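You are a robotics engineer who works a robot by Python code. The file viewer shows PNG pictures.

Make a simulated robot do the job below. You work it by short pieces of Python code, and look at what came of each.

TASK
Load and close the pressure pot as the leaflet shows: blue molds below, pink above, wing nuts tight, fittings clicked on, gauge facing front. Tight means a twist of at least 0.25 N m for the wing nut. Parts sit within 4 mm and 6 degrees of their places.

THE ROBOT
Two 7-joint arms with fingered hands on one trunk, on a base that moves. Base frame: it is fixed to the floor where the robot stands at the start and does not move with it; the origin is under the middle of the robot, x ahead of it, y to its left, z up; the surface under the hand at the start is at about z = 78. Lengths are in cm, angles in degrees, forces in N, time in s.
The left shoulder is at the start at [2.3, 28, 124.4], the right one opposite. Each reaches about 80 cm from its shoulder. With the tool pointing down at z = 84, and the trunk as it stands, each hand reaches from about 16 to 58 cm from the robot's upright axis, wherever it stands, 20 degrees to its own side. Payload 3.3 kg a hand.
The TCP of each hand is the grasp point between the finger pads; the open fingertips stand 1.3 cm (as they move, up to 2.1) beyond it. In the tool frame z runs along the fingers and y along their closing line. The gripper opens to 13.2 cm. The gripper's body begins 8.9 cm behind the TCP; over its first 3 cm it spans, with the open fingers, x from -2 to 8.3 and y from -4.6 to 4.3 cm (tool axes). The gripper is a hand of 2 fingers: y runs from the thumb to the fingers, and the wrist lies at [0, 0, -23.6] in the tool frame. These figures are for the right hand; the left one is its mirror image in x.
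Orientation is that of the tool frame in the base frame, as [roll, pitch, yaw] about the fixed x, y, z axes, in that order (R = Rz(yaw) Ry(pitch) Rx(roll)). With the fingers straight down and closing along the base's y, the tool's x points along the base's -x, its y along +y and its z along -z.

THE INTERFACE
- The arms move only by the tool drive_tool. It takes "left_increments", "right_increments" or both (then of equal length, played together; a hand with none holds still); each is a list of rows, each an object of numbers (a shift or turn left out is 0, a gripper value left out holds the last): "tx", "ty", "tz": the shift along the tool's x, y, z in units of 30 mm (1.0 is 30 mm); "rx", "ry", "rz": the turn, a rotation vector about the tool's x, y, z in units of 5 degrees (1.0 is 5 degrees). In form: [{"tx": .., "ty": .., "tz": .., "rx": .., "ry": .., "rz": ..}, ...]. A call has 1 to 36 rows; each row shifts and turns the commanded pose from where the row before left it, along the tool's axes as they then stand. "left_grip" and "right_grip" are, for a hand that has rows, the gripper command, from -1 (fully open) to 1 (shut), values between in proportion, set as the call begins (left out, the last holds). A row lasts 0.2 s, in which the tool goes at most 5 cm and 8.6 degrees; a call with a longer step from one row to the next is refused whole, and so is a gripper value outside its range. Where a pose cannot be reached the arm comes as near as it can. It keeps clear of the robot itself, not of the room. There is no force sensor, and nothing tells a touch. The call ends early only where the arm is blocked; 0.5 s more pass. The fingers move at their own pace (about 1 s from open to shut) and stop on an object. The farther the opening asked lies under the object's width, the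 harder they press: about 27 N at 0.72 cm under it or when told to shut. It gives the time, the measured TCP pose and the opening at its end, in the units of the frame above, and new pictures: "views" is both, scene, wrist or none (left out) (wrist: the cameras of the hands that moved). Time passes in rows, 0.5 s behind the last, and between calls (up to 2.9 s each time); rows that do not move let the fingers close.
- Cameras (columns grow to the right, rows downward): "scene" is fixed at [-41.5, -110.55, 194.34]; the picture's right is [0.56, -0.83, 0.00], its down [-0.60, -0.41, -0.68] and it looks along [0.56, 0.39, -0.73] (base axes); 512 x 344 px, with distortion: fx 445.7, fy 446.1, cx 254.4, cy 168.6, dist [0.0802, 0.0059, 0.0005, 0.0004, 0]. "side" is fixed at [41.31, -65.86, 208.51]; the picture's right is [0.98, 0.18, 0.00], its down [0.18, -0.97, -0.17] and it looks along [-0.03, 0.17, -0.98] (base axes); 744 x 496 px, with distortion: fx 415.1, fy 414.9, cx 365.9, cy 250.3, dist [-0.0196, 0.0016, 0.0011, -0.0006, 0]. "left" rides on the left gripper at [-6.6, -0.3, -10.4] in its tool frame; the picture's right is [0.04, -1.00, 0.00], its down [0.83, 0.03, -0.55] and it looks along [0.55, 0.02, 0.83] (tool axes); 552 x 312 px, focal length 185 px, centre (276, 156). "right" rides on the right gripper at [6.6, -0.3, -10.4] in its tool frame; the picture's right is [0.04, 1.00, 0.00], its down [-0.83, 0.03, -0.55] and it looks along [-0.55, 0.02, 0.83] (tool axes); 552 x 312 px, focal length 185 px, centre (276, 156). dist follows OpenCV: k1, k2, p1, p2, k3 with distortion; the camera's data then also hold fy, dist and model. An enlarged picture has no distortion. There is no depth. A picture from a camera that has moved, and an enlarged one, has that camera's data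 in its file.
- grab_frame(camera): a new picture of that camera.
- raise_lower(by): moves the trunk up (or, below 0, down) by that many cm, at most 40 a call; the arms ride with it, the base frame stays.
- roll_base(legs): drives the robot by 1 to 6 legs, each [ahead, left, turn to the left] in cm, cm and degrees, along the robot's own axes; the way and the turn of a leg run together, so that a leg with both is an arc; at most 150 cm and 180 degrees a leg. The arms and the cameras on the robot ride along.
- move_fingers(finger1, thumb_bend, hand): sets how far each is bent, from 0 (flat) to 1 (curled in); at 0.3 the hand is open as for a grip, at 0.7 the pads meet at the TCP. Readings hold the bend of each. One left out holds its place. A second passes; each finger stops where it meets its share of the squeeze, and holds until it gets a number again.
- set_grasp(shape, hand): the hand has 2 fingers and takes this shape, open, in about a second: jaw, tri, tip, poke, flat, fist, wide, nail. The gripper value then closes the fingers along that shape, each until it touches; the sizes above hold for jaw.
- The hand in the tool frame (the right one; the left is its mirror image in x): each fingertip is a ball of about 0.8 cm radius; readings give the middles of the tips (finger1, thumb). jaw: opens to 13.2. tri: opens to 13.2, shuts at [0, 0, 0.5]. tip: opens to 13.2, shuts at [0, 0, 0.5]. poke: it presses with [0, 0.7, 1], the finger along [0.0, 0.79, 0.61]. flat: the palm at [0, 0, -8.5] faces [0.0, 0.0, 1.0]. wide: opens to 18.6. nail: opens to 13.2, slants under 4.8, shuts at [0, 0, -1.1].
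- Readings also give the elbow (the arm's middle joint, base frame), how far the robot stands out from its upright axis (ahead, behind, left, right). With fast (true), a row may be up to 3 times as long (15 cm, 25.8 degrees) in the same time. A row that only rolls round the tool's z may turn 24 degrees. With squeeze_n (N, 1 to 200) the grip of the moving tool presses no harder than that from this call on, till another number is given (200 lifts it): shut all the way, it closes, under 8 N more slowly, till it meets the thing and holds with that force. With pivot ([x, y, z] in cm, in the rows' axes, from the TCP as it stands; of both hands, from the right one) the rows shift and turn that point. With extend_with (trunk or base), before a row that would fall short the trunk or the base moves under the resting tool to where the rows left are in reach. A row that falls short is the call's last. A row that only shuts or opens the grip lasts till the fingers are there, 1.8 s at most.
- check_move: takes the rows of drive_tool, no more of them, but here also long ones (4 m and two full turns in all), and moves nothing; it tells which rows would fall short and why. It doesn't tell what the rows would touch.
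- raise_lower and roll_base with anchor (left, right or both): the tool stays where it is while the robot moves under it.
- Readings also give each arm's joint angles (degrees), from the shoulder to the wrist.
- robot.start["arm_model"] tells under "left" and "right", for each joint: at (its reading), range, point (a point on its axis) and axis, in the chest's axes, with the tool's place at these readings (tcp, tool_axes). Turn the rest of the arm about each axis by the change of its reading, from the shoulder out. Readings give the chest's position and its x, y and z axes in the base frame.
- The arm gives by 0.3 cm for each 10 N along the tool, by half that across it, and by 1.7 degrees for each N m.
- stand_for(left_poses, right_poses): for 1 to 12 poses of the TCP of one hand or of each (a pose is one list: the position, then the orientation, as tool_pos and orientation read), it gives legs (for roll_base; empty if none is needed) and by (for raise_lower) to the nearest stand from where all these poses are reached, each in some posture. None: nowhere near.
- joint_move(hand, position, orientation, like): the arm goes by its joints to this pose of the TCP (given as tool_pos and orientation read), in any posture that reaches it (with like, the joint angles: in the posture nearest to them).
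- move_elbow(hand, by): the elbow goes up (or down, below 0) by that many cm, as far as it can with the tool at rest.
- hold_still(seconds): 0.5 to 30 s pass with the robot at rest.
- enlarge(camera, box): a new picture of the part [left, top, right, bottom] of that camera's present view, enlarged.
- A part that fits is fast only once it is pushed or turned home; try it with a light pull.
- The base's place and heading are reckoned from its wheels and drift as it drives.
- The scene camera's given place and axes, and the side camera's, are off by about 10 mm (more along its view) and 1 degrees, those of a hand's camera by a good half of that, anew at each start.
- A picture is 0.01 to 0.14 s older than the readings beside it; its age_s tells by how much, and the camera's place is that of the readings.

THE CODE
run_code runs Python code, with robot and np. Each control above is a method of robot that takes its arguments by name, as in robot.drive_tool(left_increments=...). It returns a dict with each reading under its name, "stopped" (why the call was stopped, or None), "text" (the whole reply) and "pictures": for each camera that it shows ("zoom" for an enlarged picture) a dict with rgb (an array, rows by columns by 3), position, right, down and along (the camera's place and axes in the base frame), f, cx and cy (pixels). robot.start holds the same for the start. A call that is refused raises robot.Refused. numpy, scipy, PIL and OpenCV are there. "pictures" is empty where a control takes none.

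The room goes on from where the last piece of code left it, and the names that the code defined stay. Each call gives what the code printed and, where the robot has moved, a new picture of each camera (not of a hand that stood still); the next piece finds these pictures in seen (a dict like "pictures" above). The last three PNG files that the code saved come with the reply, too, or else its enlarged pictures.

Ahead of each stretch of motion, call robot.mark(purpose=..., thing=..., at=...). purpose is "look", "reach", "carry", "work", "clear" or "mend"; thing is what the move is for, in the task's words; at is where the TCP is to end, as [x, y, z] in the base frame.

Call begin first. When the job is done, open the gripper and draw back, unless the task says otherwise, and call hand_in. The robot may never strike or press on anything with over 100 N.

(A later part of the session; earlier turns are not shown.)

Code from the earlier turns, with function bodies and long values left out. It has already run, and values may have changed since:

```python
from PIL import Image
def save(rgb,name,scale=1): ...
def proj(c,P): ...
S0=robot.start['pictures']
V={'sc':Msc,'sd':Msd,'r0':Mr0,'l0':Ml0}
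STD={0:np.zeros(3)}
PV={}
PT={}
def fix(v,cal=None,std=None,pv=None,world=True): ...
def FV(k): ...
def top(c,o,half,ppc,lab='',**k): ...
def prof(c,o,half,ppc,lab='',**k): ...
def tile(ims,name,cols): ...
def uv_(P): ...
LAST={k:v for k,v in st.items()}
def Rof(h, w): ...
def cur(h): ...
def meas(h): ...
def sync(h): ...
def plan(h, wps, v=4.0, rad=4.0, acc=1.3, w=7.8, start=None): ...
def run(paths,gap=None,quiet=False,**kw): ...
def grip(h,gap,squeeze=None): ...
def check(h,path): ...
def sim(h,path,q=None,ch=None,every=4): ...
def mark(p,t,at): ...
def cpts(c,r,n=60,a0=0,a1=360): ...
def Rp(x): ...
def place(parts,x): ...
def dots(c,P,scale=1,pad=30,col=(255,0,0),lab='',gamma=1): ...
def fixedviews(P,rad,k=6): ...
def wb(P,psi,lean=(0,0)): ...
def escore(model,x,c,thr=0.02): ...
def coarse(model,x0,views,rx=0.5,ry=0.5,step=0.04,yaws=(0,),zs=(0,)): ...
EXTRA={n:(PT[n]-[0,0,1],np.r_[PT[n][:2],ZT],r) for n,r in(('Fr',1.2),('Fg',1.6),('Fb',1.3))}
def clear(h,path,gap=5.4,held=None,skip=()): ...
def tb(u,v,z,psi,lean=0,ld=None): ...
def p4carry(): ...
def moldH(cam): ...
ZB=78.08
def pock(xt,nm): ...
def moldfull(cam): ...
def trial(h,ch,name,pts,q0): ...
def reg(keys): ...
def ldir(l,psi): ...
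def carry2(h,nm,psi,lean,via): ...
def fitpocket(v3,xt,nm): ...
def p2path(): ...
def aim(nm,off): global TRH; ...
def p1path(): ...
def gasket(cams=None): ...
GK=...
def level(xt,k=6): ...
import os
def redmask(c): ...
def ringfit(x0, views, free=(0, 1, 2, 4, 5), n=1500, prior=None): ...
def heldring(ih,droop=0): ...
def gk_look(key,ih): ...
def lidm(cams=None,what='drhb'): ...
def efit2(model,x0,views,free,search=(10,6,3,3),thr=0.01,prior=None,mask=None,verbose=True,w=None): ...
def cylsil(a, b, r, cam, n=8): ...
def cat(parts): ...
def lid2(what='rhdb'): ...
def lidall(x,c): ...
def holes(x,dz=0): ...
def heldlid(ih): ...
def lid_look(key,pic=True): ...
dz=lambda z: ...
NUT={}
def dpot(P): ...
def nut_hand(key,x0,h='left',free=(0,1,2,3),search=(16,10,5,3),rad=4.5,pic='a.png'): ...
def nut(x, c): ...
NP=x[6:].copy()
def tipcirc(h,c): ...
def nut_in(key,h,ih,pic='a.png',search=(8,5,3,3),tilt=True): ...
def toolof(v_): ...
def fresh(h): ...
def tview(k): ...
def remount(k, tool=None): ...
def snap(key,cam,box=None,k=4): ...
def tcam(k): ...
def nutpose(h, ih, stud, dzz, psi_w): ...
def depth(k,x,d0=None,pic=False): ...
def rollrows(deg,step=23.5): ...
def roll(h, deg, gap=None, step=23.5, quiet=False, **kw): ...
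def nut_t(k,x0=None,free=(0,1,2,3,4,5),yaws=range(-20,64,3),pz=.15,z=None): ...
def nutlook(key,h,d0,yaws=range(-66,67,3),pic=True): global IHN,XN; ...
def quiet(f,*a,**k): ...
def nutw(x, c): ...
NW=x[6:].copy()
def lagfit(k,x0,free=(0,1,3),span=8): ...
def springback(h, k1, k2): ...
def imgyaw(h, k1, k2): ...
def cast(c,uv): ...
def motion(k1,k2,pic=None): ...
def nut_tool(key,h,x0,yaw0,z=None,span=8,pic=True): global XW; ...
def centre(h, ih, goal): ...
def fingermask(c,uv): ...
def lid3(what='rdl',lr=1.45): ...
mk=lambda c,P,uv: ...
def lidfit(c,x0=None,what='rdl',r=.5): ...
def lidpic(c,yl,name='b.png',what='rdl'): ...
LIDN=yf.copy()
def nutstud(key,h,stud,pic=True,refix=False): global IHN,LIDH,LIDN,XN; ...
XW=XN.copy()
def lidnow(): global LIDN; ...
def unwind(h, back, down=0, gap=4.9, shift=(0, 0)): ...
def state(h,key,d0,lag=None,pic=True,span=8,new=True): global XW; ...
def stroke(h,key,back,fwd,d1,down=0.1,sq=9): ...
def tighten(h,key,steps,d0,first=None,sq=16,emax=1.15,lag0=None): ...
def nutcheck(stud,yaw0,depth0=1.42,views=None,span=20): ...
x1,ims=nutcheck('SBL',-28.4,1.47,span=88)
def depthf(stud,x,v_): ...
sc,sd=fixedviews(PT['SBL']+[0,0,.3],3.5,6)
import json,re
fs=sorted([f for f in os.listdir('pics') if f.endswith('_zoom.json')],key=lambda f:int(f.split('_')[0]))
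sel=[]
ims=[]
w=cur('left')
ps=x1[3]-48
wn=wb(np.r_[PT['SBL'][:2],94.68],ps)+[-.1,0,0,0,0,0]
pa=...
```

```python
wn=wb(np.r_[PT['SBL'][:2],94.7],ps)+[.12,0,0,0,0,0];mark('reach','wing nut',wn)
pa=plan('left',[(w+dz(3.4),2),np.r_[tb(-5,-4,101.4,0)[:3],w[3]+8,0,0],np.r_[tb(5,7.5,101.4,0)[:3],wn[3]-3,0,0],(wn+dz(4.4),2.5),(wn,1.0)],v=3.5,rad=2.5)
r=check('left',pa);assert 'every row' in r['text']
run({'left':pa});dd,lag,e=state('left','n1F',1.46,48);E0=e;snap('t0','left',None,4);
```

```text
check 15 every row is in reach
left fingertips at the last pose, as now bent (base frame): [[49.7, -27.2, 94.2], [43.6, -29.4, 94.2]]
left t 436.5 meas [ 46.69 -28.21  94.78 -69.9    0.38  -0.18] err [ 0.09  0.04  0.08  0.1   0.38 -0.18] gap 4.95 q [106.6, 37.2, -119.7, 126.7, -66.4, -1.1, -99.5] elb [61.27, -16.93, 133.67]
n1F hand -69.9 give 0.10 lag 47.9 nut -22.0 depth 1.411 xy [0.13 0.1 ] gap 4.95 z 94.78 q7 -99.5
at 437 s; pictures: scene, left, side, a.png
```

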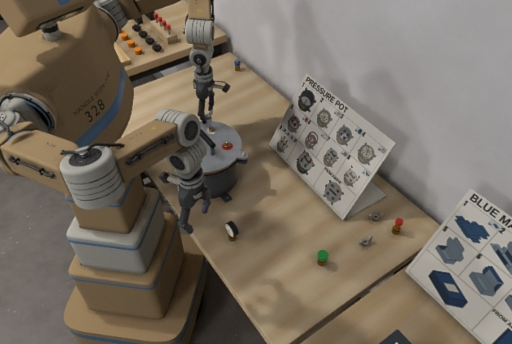

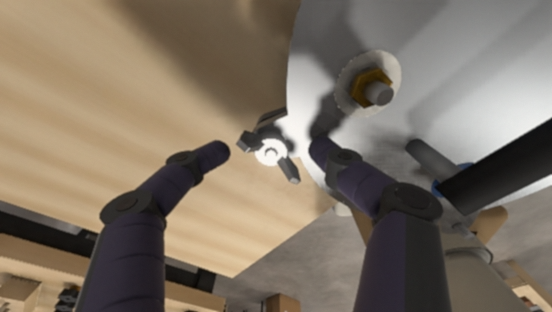

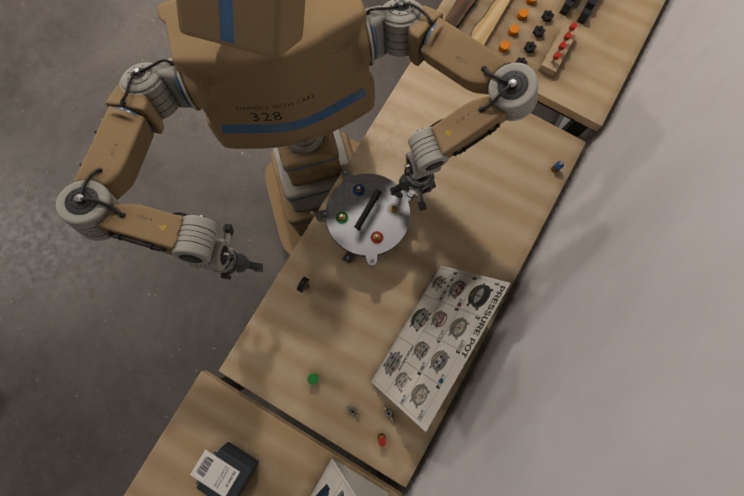

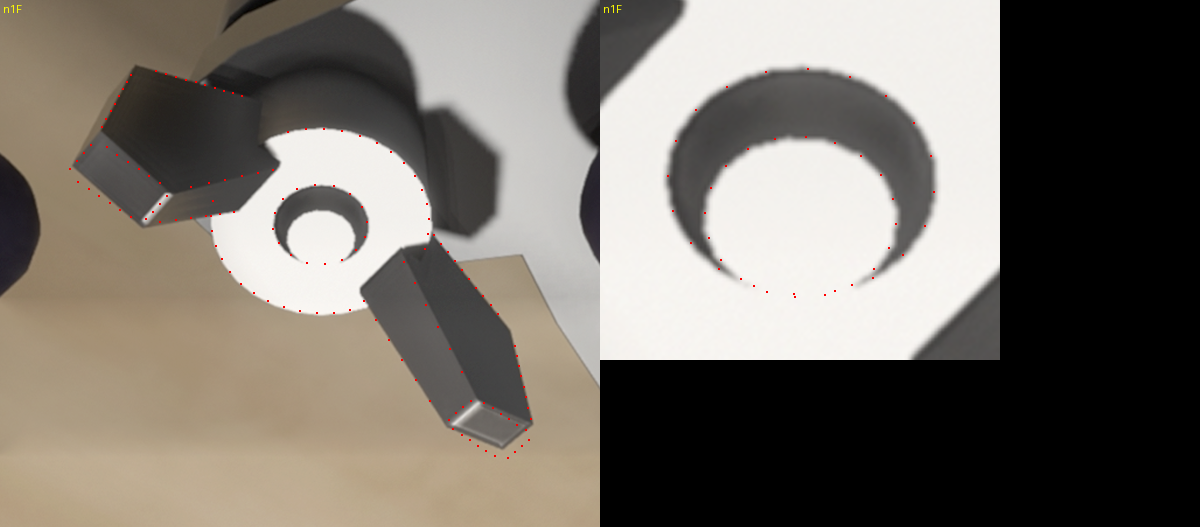

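```python
mark('work','wing nut',cur('left'))
def centre_t(h,x,goal=(0,-0.04)):   # x in the tcam frame
    F=np.diag([1.,-1,-1]) if h=='left' else np.diag([-1.,1,-1]);w=cur(h);d=Rof(h,w[3:])@(F.T@np.r_[x[0]-goal[0],x[1]-goal[1],0]);return np.r_[d[:2],0,0,0,0]
w=cur('left');run({'left':np.array([w+centre_t('left',XW)+dz(-.08)])},quiet=True)
roll('left',9,gap=0,squeeze_n=11,quiet=True);dd,lag,e=state('left','n1G',1.42,56,span=12);N0=meas('left')[3]+lag
for i in range(4):
    if e>E0+0.9 or lag>63: break
    roll('left',4,quiet=True);dd,lag,e=state('left','n1H%d'%i,1.42,59,span=12)
print(LAST['left_fingertips']);snap('t1','left',None,4);
```

```text
n1G hand -78.8 give 0.20 lag 58.4 nut -20.4 depth 1.440 xy [-0.15 -0.04] gap 1.57 z 94.4 q7 -107.6
n1H0 hand -82.6 give 0.40 lag 60.8 nut -21.8 depth 1.451 xy [-0.15 -0.09] gap 1.54 z 94.43 q7 -111.0
n1H1 hand -86.1 give 0.90 lag 64.1 nut -22.0 depth 1.452 xy [-0.13 -0.11] gap 1.54 z 94.41 q7 -114.7
[[-0.02, 1.46, 0.46], [0.0, -1.36, 0.43]]
at 441 s; pictures: scene, left, side, a.png
```

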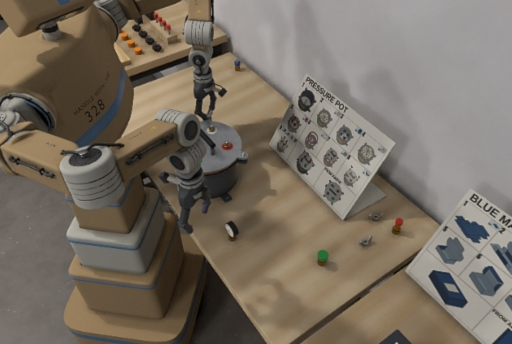

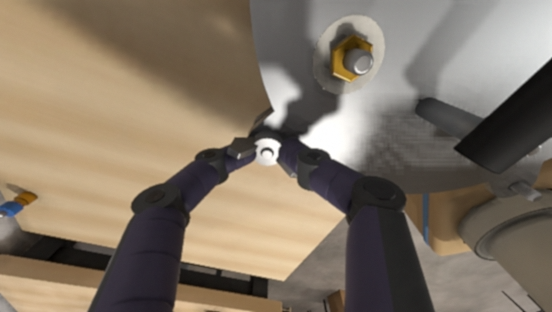

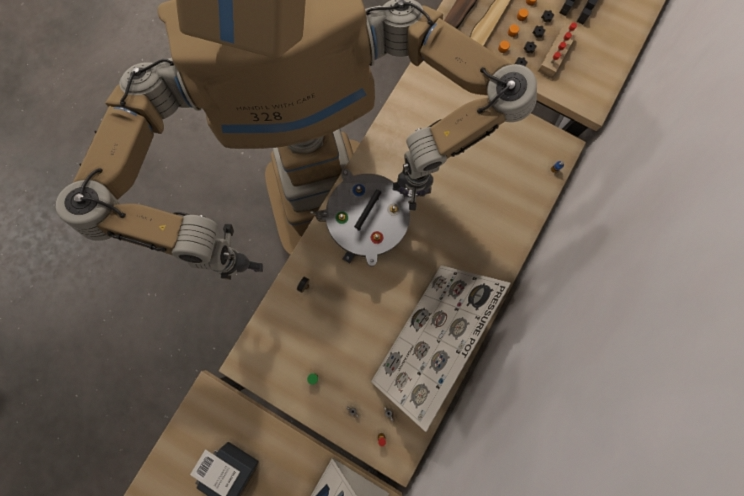

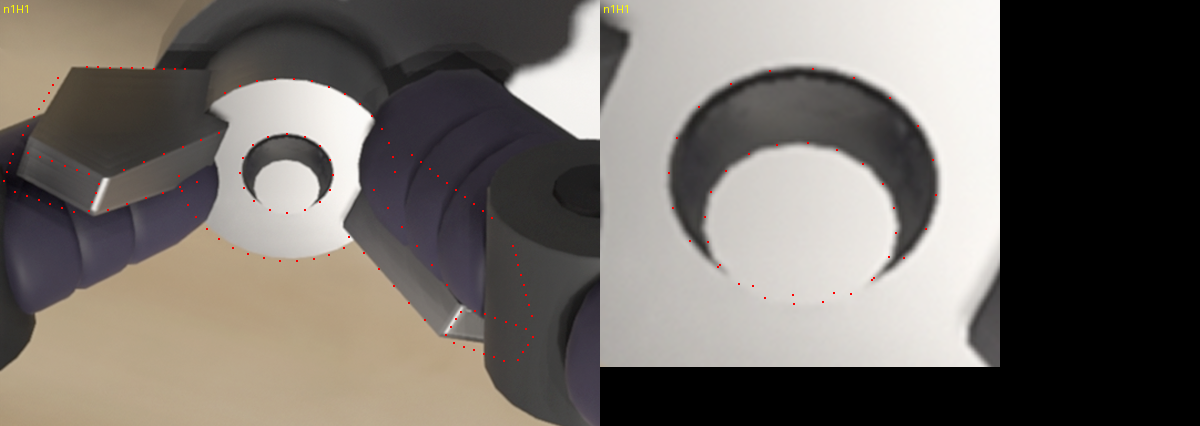

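```python
import inspect
names=[n for n,v in globals().items() if callable(v) and getattr(v,'__module__',None) in (None,'__main__',__name__) and not n.startswith('_')]
print(names)
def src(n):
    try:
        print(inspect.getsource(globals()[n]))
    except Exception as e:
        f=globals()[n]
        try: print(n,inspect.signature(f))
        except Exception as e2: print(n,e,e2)
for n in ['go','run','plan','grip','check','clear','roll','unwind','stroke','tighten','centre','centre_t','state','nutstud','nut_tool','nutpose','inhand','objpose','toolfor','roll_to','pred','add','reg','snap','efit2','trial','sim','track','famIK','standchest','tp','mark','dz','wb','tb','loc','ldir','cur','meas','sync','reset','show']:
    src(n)
```

```text
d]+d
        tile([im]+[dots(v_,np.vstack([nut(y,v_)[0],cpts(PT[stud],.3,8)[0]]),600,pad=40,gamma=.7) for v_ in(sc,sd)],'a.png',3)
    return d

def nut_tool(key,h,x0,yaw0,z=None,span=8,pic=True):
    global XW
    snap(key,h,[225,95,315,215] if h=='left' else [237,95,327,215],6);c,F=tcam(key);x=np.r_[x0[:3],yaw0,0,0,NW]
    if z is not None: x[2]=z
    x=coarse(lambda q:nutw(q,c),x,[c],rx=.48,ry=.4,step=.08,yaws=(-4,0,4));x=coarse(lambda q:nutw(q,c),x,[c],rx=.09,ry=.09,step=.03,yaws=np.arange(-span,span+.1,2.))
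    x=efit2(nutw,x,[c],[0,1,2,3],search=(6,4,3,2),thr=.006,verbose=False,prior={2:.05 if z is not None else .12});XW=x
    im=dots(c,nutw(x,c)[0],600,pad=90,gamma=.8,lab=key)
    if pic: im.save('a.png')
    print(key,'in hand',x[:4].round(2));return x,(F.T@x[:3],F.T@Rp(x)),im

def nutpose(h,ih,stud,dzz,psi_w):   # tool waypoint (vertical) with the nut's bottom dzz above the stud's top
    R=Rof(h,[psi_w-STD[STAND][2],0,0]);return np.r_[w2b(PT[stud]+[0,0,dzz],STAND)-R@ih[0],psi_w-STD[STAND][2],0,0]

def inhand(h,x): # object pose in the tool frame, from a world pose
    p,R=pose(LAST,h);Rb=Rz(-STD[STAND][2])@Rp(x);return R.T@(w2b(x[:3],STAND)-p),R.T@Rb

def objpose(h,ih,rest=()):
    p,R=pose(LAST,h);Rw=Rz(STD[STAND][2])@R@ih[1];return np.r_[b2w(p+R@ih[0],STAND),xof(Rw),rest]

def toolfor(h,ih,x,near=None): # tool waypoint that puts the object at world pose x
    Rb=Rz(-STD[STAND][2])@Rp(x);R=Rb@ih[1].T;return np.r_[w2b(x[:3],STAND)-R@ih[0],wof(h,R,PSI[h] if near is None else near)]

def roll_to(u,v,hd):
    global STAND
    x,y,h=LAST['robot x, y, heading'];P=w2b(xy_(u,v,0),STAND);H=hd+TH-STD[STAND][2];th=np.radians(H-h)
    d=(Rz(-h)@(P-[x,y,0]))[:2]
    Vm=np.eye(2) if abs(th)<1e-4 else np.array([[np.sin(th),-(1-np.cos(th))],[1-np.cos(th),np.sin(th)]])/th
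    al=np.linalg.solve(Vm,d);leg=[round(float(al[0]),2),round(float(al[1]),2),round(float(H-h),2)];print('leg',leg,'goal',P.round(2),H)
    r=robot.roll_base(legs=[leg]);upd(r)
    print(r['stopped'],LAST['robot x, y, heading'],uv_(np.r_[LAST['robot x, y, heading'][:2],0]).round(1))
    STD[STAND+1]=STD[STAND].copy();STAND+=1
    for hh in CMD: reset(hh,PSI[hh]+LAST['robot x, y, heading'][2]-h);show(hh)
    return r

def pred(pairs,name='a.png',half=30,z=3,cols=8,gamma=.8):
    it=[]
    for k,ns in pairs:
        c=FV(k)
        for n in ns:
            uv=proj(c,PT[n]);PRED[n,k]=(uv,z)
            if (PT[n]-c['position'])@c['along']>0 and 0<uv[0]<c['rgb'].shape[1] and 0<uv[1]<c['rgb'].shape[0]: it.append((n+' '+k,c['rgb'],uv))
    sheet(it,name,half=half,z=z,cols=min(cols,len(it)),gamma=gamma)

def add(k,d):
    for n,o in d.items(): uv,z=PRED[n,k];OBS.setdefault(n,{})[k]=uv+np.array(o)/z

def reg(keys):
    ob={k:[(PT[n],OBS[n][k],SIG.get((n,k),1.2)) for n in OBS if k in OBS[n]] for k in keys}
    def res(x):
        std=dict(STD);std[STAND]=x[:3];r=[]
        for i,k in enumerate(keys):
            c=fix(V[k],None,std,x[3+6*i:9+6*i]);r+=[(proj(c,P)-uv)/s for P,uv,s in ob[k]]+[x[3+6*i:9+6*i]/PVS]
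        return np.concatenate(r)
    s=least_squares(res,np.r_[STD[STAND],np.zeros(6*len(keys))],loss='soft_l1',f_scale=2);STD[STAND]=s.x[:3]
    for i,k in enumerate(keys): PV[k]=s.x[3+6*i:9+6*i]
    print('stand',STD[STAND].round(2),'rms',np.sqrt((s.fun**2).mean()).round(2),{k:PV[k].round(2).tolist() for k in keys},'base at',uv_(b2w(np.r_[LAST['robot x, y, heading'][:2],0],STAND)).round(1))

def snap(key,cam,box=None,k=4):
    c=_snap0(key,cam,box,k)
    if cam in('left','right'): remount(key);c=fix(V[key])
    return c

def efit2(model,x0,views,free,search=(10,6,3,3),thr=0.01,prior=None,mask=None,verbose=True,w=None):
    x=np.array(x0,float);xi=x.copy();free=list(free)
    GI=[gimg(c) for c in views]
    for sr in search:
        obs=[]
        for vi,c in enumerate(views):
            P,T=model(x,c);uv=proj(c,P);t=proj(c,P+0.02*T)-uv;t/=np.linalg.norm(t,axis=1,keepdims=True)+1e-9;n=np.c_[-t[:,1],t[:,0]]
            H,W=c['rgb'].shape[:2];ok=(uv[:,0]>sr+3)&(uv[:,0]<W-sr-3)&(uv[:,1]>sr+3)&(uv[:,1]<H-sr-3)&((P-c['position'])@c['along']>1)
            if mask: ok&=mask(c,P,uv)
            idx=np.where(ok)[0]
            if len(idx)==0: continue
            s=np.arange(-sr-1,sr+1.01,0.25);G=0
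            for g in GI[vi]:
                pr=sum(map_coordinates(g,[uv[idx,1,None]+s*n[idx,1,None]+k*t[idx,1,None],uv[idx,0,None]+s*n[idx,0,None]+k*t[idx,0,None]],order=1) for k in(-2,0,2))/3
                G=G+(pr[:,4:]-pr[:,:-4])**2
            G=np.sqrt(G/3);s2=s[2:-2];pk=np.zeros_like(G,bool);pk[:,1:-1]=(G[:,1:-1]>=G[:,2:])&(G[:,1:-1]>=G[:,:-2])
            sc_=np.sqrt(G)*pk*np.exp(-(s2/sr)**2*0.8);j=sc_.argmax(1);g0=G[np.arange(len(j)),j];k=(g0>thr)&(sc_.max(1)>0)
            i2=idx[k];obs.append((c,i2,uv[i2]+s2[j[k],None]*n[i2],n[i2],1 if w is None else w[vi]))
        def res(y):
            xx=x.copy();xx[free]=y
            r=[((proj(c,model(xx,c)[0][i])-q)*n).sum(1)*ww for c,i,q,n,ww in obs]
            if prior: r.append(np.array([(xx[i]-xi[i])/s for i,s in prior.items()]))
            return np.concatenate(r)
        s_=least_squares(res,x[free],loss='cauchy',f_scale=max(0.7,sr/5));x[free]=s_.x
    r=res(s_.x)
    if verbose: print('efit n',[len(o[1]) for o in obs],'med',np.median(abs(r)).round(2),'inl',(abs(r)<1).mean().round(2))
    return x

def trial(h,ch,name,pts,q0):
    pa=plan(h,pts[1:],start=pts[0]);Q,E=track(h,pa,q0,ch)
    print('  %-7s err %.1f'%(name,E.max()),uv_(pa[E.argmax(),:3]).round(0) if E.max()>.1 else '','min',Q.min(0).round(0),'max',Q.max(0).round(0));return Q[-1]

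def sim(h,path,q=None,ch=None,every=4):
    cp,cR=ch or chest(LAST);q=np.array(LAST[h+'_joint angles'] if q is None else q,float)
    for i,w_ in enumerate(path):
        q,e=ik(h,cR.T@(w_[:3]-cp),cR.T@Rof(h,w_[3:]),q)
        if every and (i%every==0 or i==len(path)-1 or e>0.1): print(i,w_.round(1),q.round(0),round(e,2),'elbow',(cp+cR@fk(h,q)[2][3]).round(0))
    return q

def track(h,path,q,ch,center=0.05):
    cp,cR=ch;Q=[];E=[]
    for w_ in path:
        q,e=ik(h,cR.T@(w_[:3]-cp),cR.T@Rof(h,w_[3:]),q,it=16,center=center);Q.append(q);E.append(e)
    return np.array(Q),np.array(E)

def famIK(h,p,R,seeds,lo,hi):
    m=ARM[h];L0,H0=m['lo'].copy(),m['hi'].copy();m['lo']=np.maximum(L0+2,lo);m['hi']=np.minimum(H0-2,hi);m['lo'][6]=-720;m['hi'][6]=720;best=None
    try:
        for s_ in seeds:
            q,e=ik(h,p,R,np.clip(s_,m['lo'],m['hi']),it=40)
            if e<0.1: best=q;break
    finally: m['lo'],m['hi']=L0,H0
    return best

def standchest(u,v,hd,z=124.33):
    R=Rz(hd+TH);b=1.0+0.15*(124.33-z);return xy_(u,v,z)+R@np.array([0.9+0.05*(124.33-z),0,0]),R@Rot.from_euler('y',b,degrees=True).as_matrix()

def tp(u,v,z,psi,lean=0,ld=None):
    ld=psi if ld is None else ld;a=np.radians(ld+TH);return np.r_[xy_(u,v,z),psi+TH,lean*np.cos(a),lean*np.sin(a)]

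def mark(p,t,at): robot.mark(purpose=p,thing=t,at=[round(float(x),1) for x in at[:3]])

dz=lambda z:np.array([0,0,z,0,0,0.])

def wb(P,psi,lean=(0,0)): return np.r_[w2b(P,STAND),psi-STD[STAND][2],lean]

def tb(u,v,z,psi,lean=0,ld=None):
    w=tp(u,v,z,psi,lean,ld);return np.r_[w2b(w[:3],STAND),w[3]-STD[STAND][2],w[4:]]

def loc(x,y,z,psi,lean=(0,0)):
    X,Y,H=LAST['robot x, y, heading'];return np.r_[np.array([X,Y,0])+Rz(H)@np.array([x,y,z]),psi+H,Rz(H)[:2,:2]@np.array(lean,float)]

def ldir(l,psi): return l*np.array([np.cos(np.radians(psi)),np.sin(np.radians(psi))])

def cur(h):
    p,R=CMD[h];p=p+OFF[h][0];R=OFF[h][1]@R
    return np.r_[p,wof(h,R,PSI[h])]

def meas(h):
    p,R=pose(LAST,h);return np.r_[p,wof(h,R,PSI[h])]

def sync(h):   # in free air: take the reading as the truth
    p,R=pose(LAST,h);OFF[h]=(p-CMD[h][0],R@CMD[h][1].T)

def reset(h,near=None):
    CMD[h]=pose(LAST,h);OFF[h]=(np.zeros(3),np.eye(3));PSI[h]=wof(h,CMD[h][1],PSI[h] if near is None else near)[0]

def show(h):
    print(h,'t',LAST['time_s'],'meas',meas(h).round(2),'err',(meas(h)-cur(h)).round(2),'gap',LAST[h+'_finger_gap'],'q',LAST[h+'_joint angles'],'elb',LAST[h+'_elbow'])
at 441 s; pictures: none, as the robot has not moved
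```

```python
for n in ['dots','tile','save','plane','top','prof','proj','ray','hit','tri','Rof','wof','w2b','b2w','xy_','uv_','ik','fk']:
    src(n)
print({k:(uv_(v).round(2).tolist()) for k,v in PT.items()})
print(NUT,NP,NW,LIDN,STD,PV.keys())
print(EXTRA)
print({k:v for k,v in LAST.items() if k not in('text','pictures')})
```

```text
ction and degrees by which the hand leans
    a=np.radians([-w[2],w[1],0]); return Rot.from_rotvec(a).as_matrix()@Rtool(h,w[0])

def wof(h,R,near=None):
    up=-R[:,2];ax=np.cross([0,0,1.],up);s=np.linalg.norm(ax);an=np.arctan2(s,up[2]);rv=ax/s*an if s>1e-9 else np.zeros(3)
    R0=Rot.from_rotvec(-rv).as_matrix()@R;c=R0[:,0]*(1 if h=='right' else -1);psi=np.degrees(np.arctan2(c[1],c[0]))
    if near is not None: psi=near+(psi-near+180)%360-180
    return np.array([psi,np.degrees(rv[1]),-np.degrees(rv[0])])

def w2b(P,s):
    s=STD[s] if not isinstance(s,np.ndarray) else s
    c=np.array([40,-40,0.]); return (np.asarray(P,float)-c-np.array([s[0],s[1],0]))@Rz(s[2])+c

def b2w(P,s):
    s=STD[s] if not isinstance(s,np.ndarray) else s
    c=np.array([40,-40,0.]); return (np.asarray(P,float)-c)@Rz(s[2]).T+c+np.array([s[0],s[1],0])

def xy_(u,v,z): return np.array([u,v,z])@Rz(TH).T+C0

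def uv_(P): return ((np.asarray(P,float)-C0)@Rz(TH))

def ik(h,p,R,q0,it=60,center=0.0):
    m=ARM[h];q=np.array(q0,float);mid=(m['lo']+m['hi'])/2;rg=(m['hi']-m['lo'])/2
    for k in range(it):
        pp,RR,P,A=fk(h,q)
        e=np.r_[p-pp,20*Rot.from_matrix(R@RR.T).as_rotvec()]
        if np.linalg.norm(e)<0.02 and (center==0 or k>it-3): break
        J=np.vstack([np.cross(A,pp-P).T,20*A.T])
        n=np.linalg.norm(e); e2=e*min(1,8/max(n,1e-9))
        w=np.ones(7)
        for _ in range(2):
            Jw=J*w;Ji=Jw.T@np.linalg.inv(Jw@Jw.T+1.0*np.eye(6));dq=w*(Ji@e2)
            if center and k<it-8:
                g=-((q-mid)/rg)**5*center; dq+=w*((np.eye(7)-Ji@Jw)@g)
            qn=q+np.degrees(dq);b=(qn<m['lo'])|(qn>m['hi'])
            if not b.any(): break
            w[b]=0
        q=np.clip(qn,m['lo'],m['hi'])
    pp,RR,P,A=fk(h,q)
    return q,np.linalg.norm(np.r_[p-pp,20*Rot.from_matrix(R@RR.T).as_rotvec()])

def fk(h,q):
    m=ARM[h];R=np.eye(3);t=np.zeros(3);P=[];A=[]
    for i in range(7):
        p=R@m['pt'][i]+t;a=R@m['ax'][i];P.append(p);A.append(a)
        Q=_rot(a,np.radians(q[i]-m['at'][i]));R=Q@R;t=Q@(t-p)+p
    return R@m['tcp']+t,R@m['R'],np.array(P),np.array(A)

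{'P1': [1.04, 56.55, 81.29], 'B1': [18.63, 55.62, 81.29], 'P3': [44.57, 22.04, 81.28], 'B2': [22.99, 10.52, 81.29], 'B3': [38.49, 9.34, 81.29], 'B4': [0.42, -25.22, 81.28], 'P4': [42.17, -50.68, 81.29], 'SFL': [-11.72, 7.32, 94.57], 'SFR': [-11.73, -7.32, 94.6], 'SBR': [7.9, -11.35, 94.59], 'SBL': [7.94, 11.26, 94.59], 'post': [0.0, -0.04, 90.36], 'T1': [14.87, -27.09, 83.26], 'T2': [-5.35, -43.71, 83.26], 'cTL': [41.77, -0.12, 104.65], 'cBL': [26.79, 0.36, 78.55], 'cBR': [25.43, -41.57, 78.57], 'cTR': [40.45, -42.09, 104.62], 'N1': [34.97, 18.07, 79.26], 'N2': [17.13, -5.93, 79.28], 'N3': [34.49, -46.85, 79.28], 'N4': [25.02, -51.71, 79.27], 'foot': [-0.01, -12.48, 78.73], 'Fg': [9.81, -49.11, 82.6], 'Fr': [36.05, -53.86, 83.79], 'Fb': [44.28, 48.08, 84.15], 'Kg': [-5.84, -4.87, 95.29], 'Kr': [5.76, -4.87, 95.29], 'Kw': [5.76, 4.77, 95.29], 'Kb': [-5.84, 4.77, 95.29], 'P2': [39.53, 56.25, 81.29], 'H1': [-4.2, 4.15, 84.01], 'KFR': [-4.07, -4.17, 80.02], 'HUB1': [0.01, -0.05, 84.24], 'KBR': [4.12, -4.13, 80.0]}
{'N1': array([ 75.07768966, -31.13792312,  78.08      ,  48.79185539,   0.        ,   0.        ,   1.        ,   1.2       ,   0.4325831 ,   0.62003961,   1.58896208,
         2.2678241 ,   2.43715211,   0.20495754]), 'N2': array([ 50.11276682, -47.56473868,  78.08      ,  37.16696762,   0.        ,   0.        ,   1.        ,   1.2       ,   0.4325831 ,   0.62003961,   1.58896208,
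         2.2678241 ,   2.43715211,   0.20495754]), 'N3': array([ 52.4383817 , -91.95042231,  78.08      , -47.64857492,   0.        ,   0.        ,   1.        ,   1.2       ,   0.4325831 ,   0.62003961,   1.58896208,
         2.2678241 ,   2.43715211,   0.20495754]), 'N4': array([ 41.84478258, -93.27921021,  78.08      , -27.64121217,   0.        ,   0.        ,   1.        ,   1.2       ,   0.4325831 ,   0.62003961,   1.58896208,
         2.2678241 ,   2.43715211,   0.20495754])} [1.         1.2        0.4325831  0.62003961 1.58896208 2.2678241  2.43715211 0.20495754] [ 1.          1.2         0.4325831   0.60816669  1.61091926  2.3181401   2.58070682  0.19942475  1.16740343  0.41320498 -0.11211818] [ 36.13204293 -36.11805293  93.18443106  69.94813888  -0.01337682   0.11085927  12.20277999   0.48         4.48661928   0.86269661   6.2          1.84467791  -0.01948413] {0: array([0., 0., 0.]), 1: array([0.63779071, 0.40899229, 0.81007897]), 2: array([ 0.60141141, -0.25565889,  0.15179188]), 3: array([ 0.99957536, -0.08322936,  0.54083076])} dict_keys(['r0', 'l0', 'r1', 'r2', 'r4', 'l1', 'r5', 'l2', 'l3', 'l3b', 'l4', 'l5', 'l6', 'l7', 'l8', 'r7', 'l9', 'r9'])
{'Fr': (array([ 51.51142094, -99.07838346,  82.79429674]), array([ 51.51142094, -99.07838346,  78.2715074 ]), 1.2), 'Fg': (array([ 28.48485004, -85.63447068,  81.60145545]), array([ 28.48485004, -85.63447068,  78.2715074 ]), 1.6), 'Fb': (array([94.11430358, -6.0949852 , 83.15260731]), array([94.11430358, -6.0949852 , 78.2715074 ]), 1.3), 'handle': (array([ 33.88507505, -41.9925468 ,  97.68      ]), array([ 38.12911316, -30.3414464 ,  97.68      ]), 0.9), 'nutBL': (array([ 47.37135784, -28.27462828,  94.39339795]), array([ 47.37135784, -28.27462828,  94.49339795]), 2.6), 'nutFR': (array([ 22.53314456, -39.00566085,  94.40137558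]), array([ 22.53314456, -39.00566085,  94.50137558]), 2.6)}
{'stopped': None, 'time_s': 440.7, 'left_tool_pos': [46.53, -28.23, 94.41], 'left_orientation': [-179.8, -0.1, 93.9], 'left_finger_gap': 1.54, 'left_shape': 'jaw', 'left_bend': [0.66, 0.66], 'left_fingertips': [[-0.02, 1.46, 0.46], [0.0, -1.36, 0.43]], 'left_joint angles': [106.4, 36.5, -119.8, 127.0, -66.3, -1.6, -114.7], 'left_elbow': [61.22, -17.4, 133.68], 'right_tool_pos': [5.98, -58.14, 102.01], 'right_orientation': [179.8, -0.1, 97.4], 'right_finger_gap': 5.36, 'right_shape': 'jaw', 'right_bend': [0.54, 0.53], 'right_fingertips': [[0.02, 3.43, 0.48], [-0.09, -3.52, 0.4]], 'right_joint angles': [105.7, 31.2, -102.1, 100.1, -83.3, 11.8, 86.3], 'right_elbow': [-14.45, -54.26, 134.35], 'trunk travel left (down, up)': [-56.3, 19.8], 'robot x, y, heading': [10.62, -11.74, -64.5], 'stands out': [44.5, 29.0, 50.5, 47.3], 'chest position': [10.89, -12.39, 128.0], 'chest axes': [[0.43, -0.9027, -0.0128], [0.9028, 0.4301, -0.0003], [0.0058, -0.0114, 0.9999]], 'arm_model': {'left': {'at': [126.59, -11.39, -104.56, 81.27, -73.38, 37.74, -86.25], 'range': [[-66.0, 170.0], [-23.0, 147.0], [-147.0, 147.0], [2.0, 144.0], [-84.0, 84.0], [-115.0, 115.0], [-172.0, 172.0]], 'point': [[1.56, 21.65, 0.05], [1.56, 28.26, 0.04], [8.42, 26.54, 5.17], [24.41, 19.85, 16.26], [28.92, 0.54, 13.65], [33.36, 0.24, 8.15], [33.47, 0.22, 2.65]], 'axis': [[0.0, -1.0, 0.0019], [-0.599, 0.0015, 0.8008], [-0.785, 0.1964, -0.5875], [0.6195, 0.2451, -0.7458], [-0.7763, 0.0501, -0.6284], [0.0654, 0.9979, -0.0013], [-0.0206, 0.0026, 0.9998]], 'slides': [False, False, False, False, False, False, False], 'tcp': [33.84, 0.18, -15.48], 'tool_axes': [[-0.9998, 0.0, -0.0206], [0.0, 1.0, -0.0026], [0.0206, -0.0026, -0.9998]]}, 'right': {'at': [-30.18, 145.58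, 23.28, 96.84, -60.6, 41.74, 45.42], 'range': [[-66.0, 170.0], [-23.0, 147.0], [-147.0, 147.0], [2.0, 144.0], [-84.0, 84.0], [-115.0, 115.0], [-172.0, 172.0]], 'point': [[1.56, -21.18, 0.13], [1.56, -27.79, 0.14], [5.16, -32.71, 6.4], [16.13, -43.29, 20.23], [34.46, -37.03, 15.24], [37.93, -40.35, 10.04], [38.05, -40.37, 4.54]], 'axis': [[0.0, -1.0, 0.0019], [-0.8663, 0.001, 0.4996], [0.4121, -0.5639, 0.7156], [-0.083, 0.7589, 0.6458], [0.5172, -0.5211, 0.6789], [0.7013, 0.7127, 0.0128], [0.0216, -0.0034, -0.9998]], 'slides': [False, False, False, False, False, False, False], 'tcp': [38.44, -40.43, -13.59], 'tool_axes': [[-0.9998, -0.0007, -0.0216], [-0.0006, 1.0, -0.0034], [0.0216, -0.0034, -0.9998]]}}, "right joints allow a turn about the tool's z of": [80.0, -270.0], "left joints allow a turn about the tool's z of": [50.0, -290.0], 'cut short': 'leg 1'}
at 441 s; pictures: none, as the robot has not moved
```

```python
mark('clear','wing nut',cur('left')+dz(5))
grip('left',4.9)
snap('t2','left',None,4);motion('t1','t2')
sc,sd=fixedviews(PT['Fb']-[0,0,3],5,6)
print(sc['rgb'].shape,sd['rgb'].shape)
tile([Image.fromarray(sc['rgb']).resize((700,int(700*sc['rgb'].shape[0]/sc['rgb'].shape[1]))),Image.fromarray(sd['rgb']).resize((700,int(700*sd['rgb'].shape[0]/sd['rgb'].shape[1])))],'a.png',2)
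```

```text
left t 442.2 meas [ 46.53 -28.19  94.63 -86.7    0.21  -0.19] err [ 0.1  -0.01  0.01  0.3   0.21 -0.19] gap 5.11 q [106.4, 36.5, -119.8, 126.9, -66.2, -1.5, -115.5] elb [61.22, -17.4, 133.68]
 tips [[-0.04, 3.28, 0.52], [0.07, -3.39, 0.41]] bend [0.55, 0.54]
turn [ 0.    0.09 -0.77] +- 0.0 shift [-0.09 -0.02 -0.  ] n [83 17  4 50] med 0.77
(343, 508, 3) (509, 758, 3)
at 442 s; pictures: scene, left, side, a.png
```

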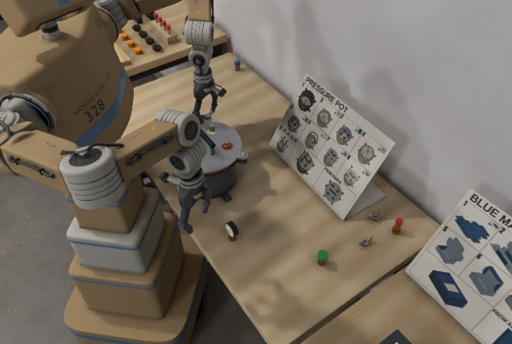

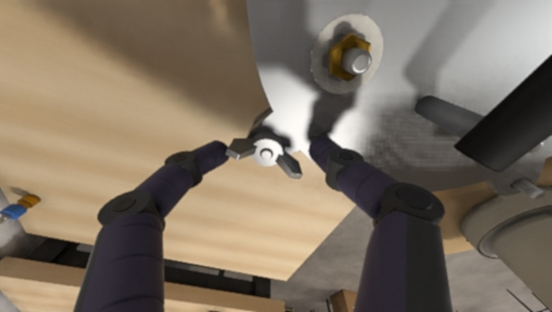

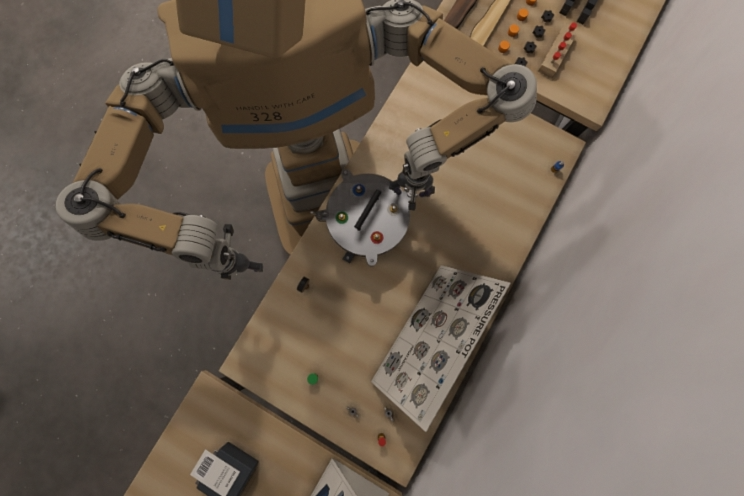

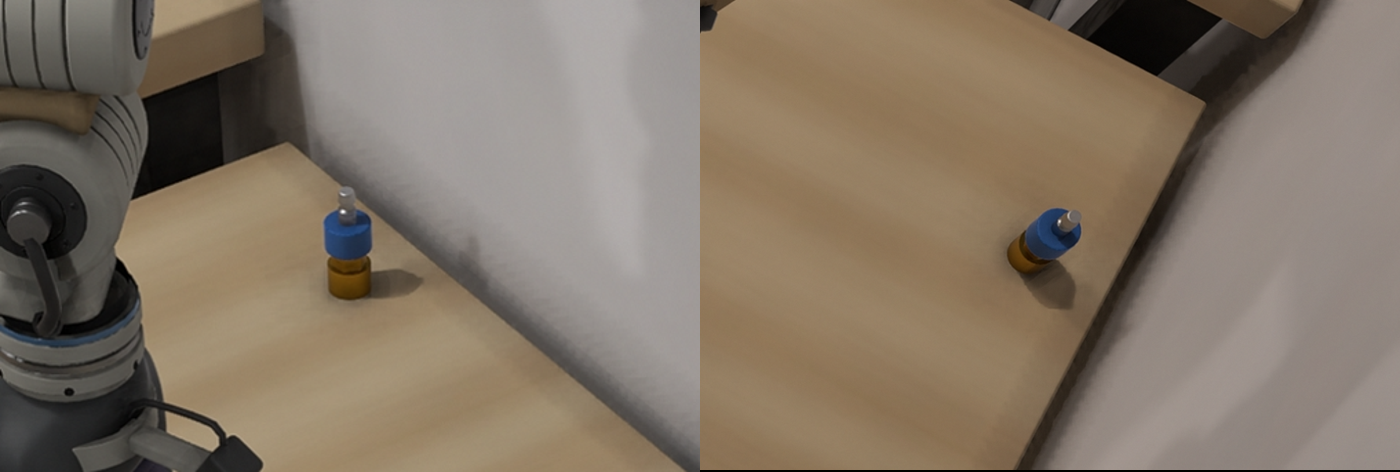

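```python
ims=[]
PT['Fw']=np.array([20.7,-59,85.7])
for n in ['Fb','Fg','Fr','Fw']:
    P=np.r_[PT[n][:2],81.5]
    sc,sd=fixedviews(P,6,6);V['sc'+n]=V['_sc'];V['sd'+n]=V['_sd']
    ims+=[prof(sc,P,4.5,50,n+' scene',gamma=.8),prof(sd,P,4.5,50,n+' side',gamma=.8)]
tile(ims,'a.png',4)
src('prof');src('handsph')
```

```text
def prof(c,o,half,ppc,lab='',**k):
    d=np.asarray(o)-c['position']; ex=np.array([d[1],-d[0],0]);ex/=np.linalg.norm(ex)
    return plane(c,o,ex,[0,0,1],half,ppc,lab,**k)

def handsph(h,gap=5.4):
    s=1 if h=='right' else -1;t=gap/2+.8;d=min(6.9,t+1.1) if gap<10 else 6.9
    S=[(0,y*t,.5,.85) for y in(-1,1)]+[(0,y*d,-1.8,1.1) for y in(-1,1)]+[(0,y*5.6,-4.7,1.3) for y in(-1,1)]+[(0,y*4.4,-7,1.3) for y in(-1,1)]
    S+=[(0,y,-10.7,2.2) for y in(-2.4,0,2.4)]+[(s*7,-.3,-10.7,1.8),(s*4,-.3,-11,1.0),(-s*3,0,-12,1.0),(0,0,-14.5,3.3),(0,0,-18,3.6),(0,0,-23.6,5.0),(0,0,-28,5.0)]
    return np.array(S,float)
at 442 s; pictures: a.png
```

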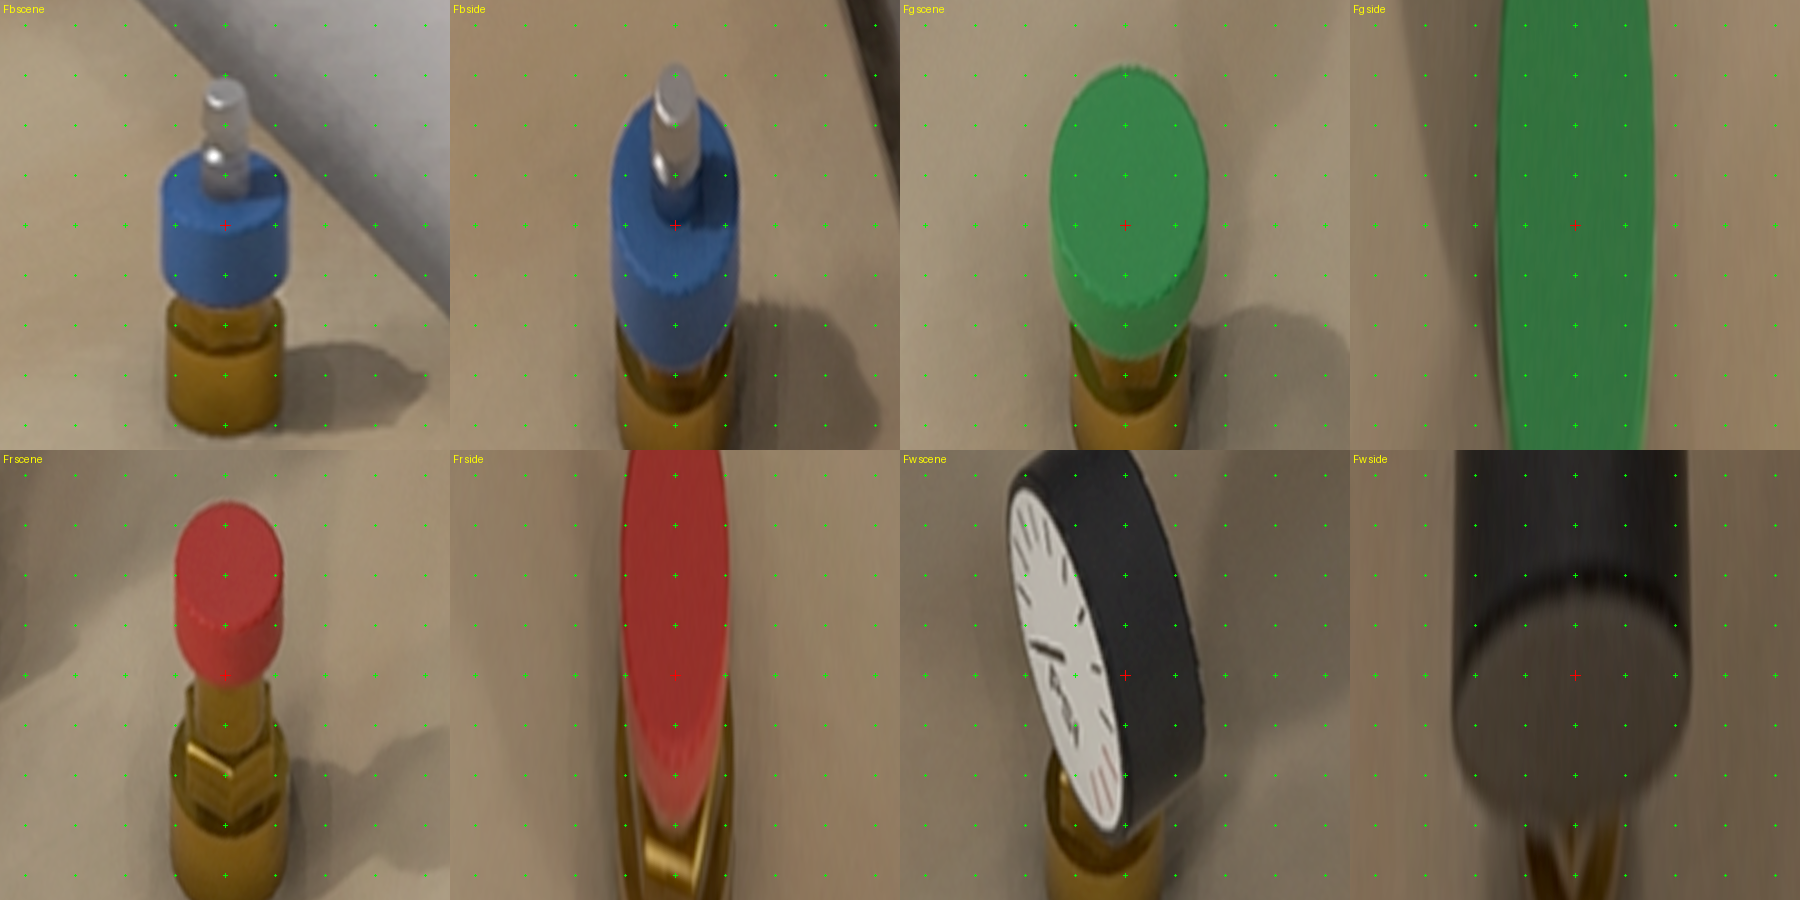

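```python
def stack(x,c,cyl,n=24):
    # cyl: list of (r,z0,z1), bottom to top; with hiding by the cylinders
    R=Rp(x);cp=(np.array(c['position'])-x[:3])@R;parts=[]
    for r,z0,z1 in cyl:
        parts+=[cpts([0,0,z1],r,n*2),cpts([0,0,z0],r,n*2)]+cylsil([0,0,z0],[0,0,z1],r,{'position':cp},8)
    P,T=cat(parts);return P,T,cp
def visible(P,cp,cyl,eps=.04):
    ok=np.ones(len(P),bool);d=cp-P;d/=np.linalg.norm(d,axis=1,keepdims=True)
    for t in np.arange(.06,7,.06):
        Q=P+t*d;rr=np.hypot(Q[:,0],Q[:,1])
        for r,z0,z1 in cyl: ok&=~((rr<r-eps*.5)&(Q[:,2]>z0+.01)&(Q[:,2]<z1-.01))
    return ok
def fitmodel(cylf,occ=()):
    cache={}
    def m(x,c):
        cyl=cylf(x);P,T,cp=stack(x,c,cyl);key=(tuple(np.round(c['position'],2)),)
        if key not in cache: cache[key]=visible(P,cp,cyl+list(occ))
        k=cache[key];R=Rp(x);return P[k]@R.T+x[:3],T[k]@R.T
    return m
CY={'Fb':lambda x:[(x[6],0,x[7]),(x[8],x[9],x[10]),(x[11],x[10],x[12])],
    'Fg':lambda x:[(x[6],0,x[7]),(x[8],x[9],x[10])],
    'Fr':lambda x:[(x[6],0,x[7]),(x[8],x[9],x[10])]}
OCC={'Fb':[(.9,1.6,2.7)],'Fg':[(.9,1.6,3.3)],'Fr':[(.9,1.6,2.7),(.7,2.6,4.4)]}
FIT={'Fb':np.r_[PT['Fb'][:2],ZB,0,0,0,1.17,1.7,1.27,2.6,4.15,.45,6.1],
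     'Fg':np.r_[PT['Fg'][:2],ZB,0,0,0,1.17,1.7,1.56,3.1,4.2],
     'Fr':np.r_[PT['Fr'][:2],ZB,0,0,0,1.17,1.7,1.07,4.4,5.6]}
ims=[]
for n in FIT:
    vs=[FV('sc'+n),FV('sd'+n)];x=FIT[n]
    for it in range(2):
        m=fitmodel(CY[n],OCC[n]);x=efit2(m,x,vs,[0,1]+list(range(6,len(x))),search=(8,5,3,2),thr=.006)
    FIT[n]=x;print(n,uv_(x[:3]).round(2),x.round(2));ims+=[dots(v_,m(x,v_)[0],450,pad=25,gamma=.8,lab=n) for v_ in vs]
tile(ims,'a.png',4)
```

```text
efit n [254, 242] med 0.26 inl 0.89
efit n [254, 244] med 0.26 inl 0.9
Fb [44.25 48.04 78.08] [94.08 -6.12 78.08  0.    0.    0.    1.16  1.6   1.26  2.58  4.16  0.41  6.1 ]
efit n [152, 104] med 0.26 inl 0.88
efit n [155, 106] med 0.26 inl 0.88
Fg [  9.81 -49.21  78.08] [ 28.44 -85.73  78.08   0.     0.     0.     1.19   1.62   1.58   3.28   4.35]
efit n [167, 161] med 0.26 inl 0.91
efit n [167, 161] med 0.26 inl 0.91
Fr [ 36.1  -53.9   78.08] [ 51.55 -99.13  78.08   0.     0.     0.     1.18   1.6    1.08   4.47   5.55]
at 442 s; pictures: a.png
```

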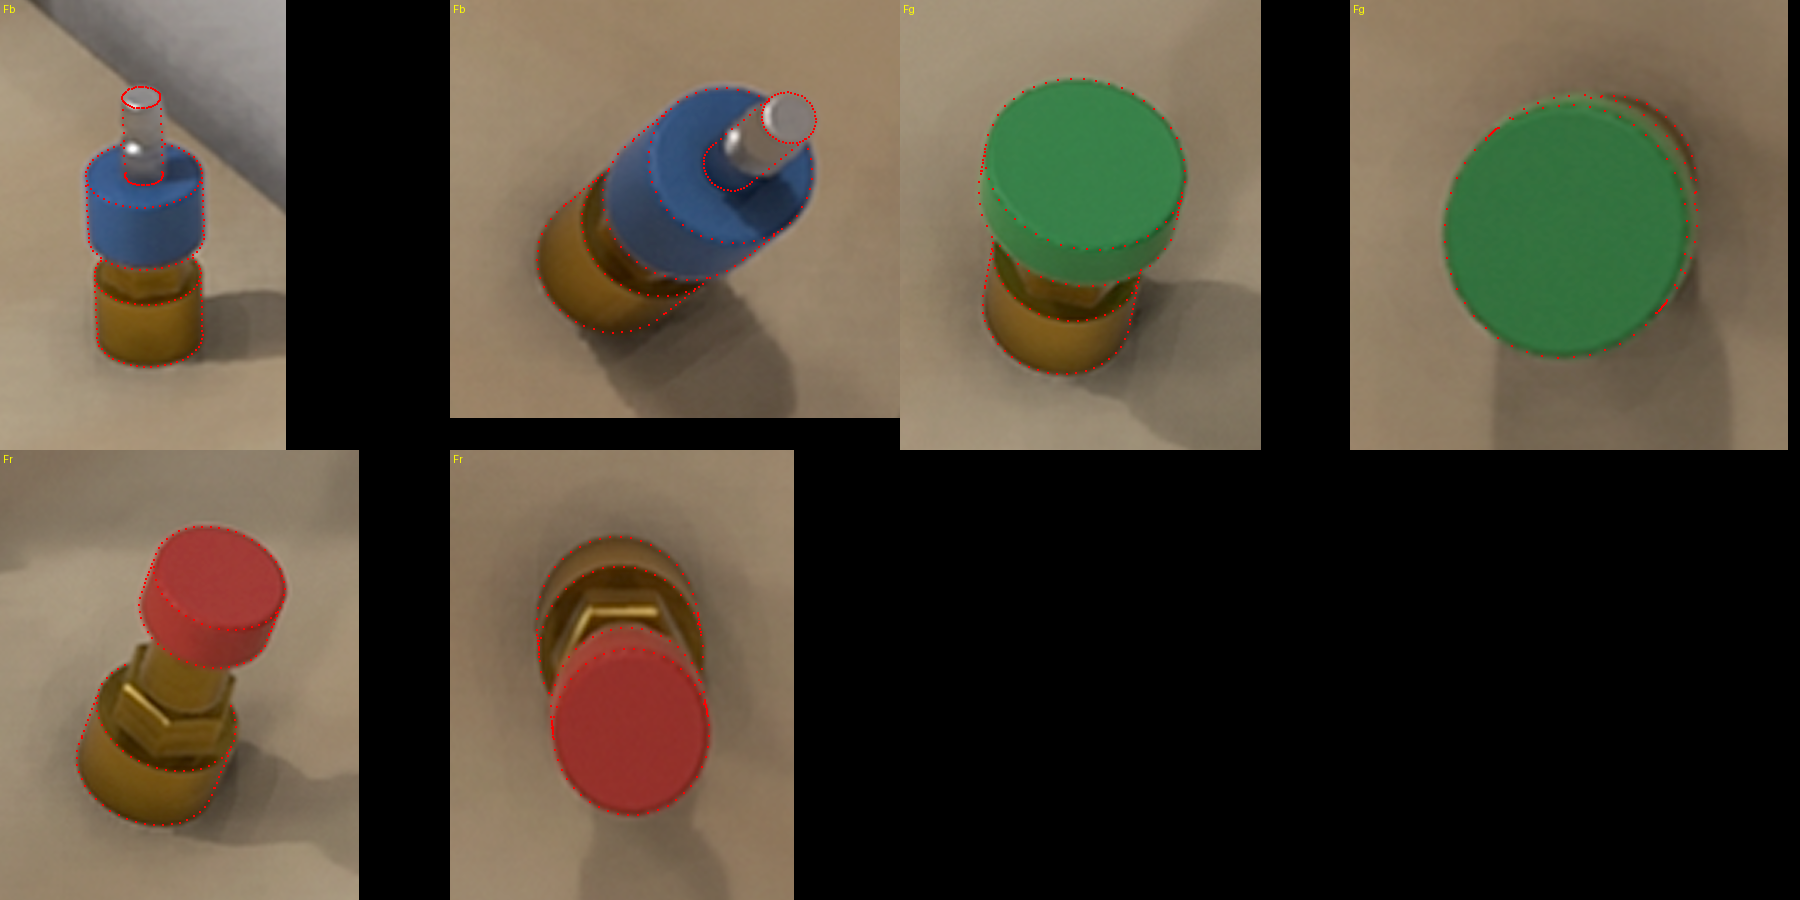

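```python
def gauge(x,c,sleeve=True):  # x,y,z,yaw(dial normal),lx,ly, zc,rd,t0(front),t1(back),rface
    zc,rd,t0,t1,rf=x[6:11];R=Rp(x);cp=(np.array(c['position'])-x[:3])@R
    def vc(xx,r,n=48):
        a=np.linspace(0,2*np.pi,n,endpoint=False);return np.c_[xx+0*a,r*np.cos(a),zc+r*np.sin(a)],np.c_[0*a,-np.sin(a),np.cos(a)]
    parts=[vc(t0,rd),vc(-t1,rd),vc(t0+.02,rf)]+cylsil([-t1,0,zc],[t0,0,zc],rd,{'position':cp},8)
    parts+=[cpts([0,0,1.6],1.18,32),cpts([0,0,0],1.18,32)]+cylsil([0,0,0],[0,0,1.6],1.18,{'position':cp},8)
    P,T=cat(parts);key=(tuple(np.round(c['position'],2)),GK[0])
    if key not in GC:
        ok=np.ones(len(P),bool);d=cp-P;d/=np.linalg.norm(d,axis=1,keepdims=True)
        for t in np.arange(.06,8,.06):
            Q=P+t*d;rr=np.hypot(Q[:,0],Q[:,1]);ok&=~((rr<1.16)&(Q[:,2]>.01)&(Q[:,2]<1.59));ok&=~((rr<.9)&(Q[:,2]>1.5)&(Q[:,2]<2.7))
            ok&=~((np.hypot(Q[:,1],Q[:,2]-zc)<rd-.02)&(Q[:,0]<t0-.01)&(Q[:,0]>-t1+.01))
        GC[key]=ok
    k=GC[key];return P[k]@R.T+x[:3],T[k]@R.T
GC={};GK=[0]
vs=[FV('scFw'),FV('sdFw')]
x=np.r_[20.7,-59,ZB,155,0,0,5.3,2.3,.9,.9,2.05]
x=coarse(lambda q:gauge(q,vs[0]),x,[vs[0]],rx=.8,ry=.8,step=.16,yaws=(-10,-5,0,5,10));print(x)
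for it in range(3):
    GK[0]+=1;x=efit2(gauge,x,vs,[0,1,3,6,7,8,9,10],search=(12,8,5,3,2),thr=.006)
FIT['Fw']=x;print(uv_(x[:3]).round(2),x.round(2))
ims=[dots(v_,gauge(x,v_)[0],600,pad=25,gamma=.8) for v_ in vs]
tile(ims,'a.png',2)
# leaflet
c=snap('lf9','side',[370,260,520,435],6);save(np.rot90(c['rgb'],1).copy(),'b.png',1.3)
c=snap('lf9s','scene',[290,140,370,215],6);save(c['rgb'],'c.png',2)
```

```text
[ 20.06 -59.    78.08 160.     0.     0.     5.3    2.3    0.9    0.9    2.05]
efit n [187, 111] med 0.27 inl 0.81
efit n [183, 120] med 0.26 inl 0.81
efit n [183, 120] med 0.27 inl 0.82
[ -7.14 -26.8   78.08] [ 20.18 -58.88  78.08 161.3    0.     0.     4.9    2.32   0.88   0.91   2.17]
at 442 s; pictures: a.png, b.png, c.png
```

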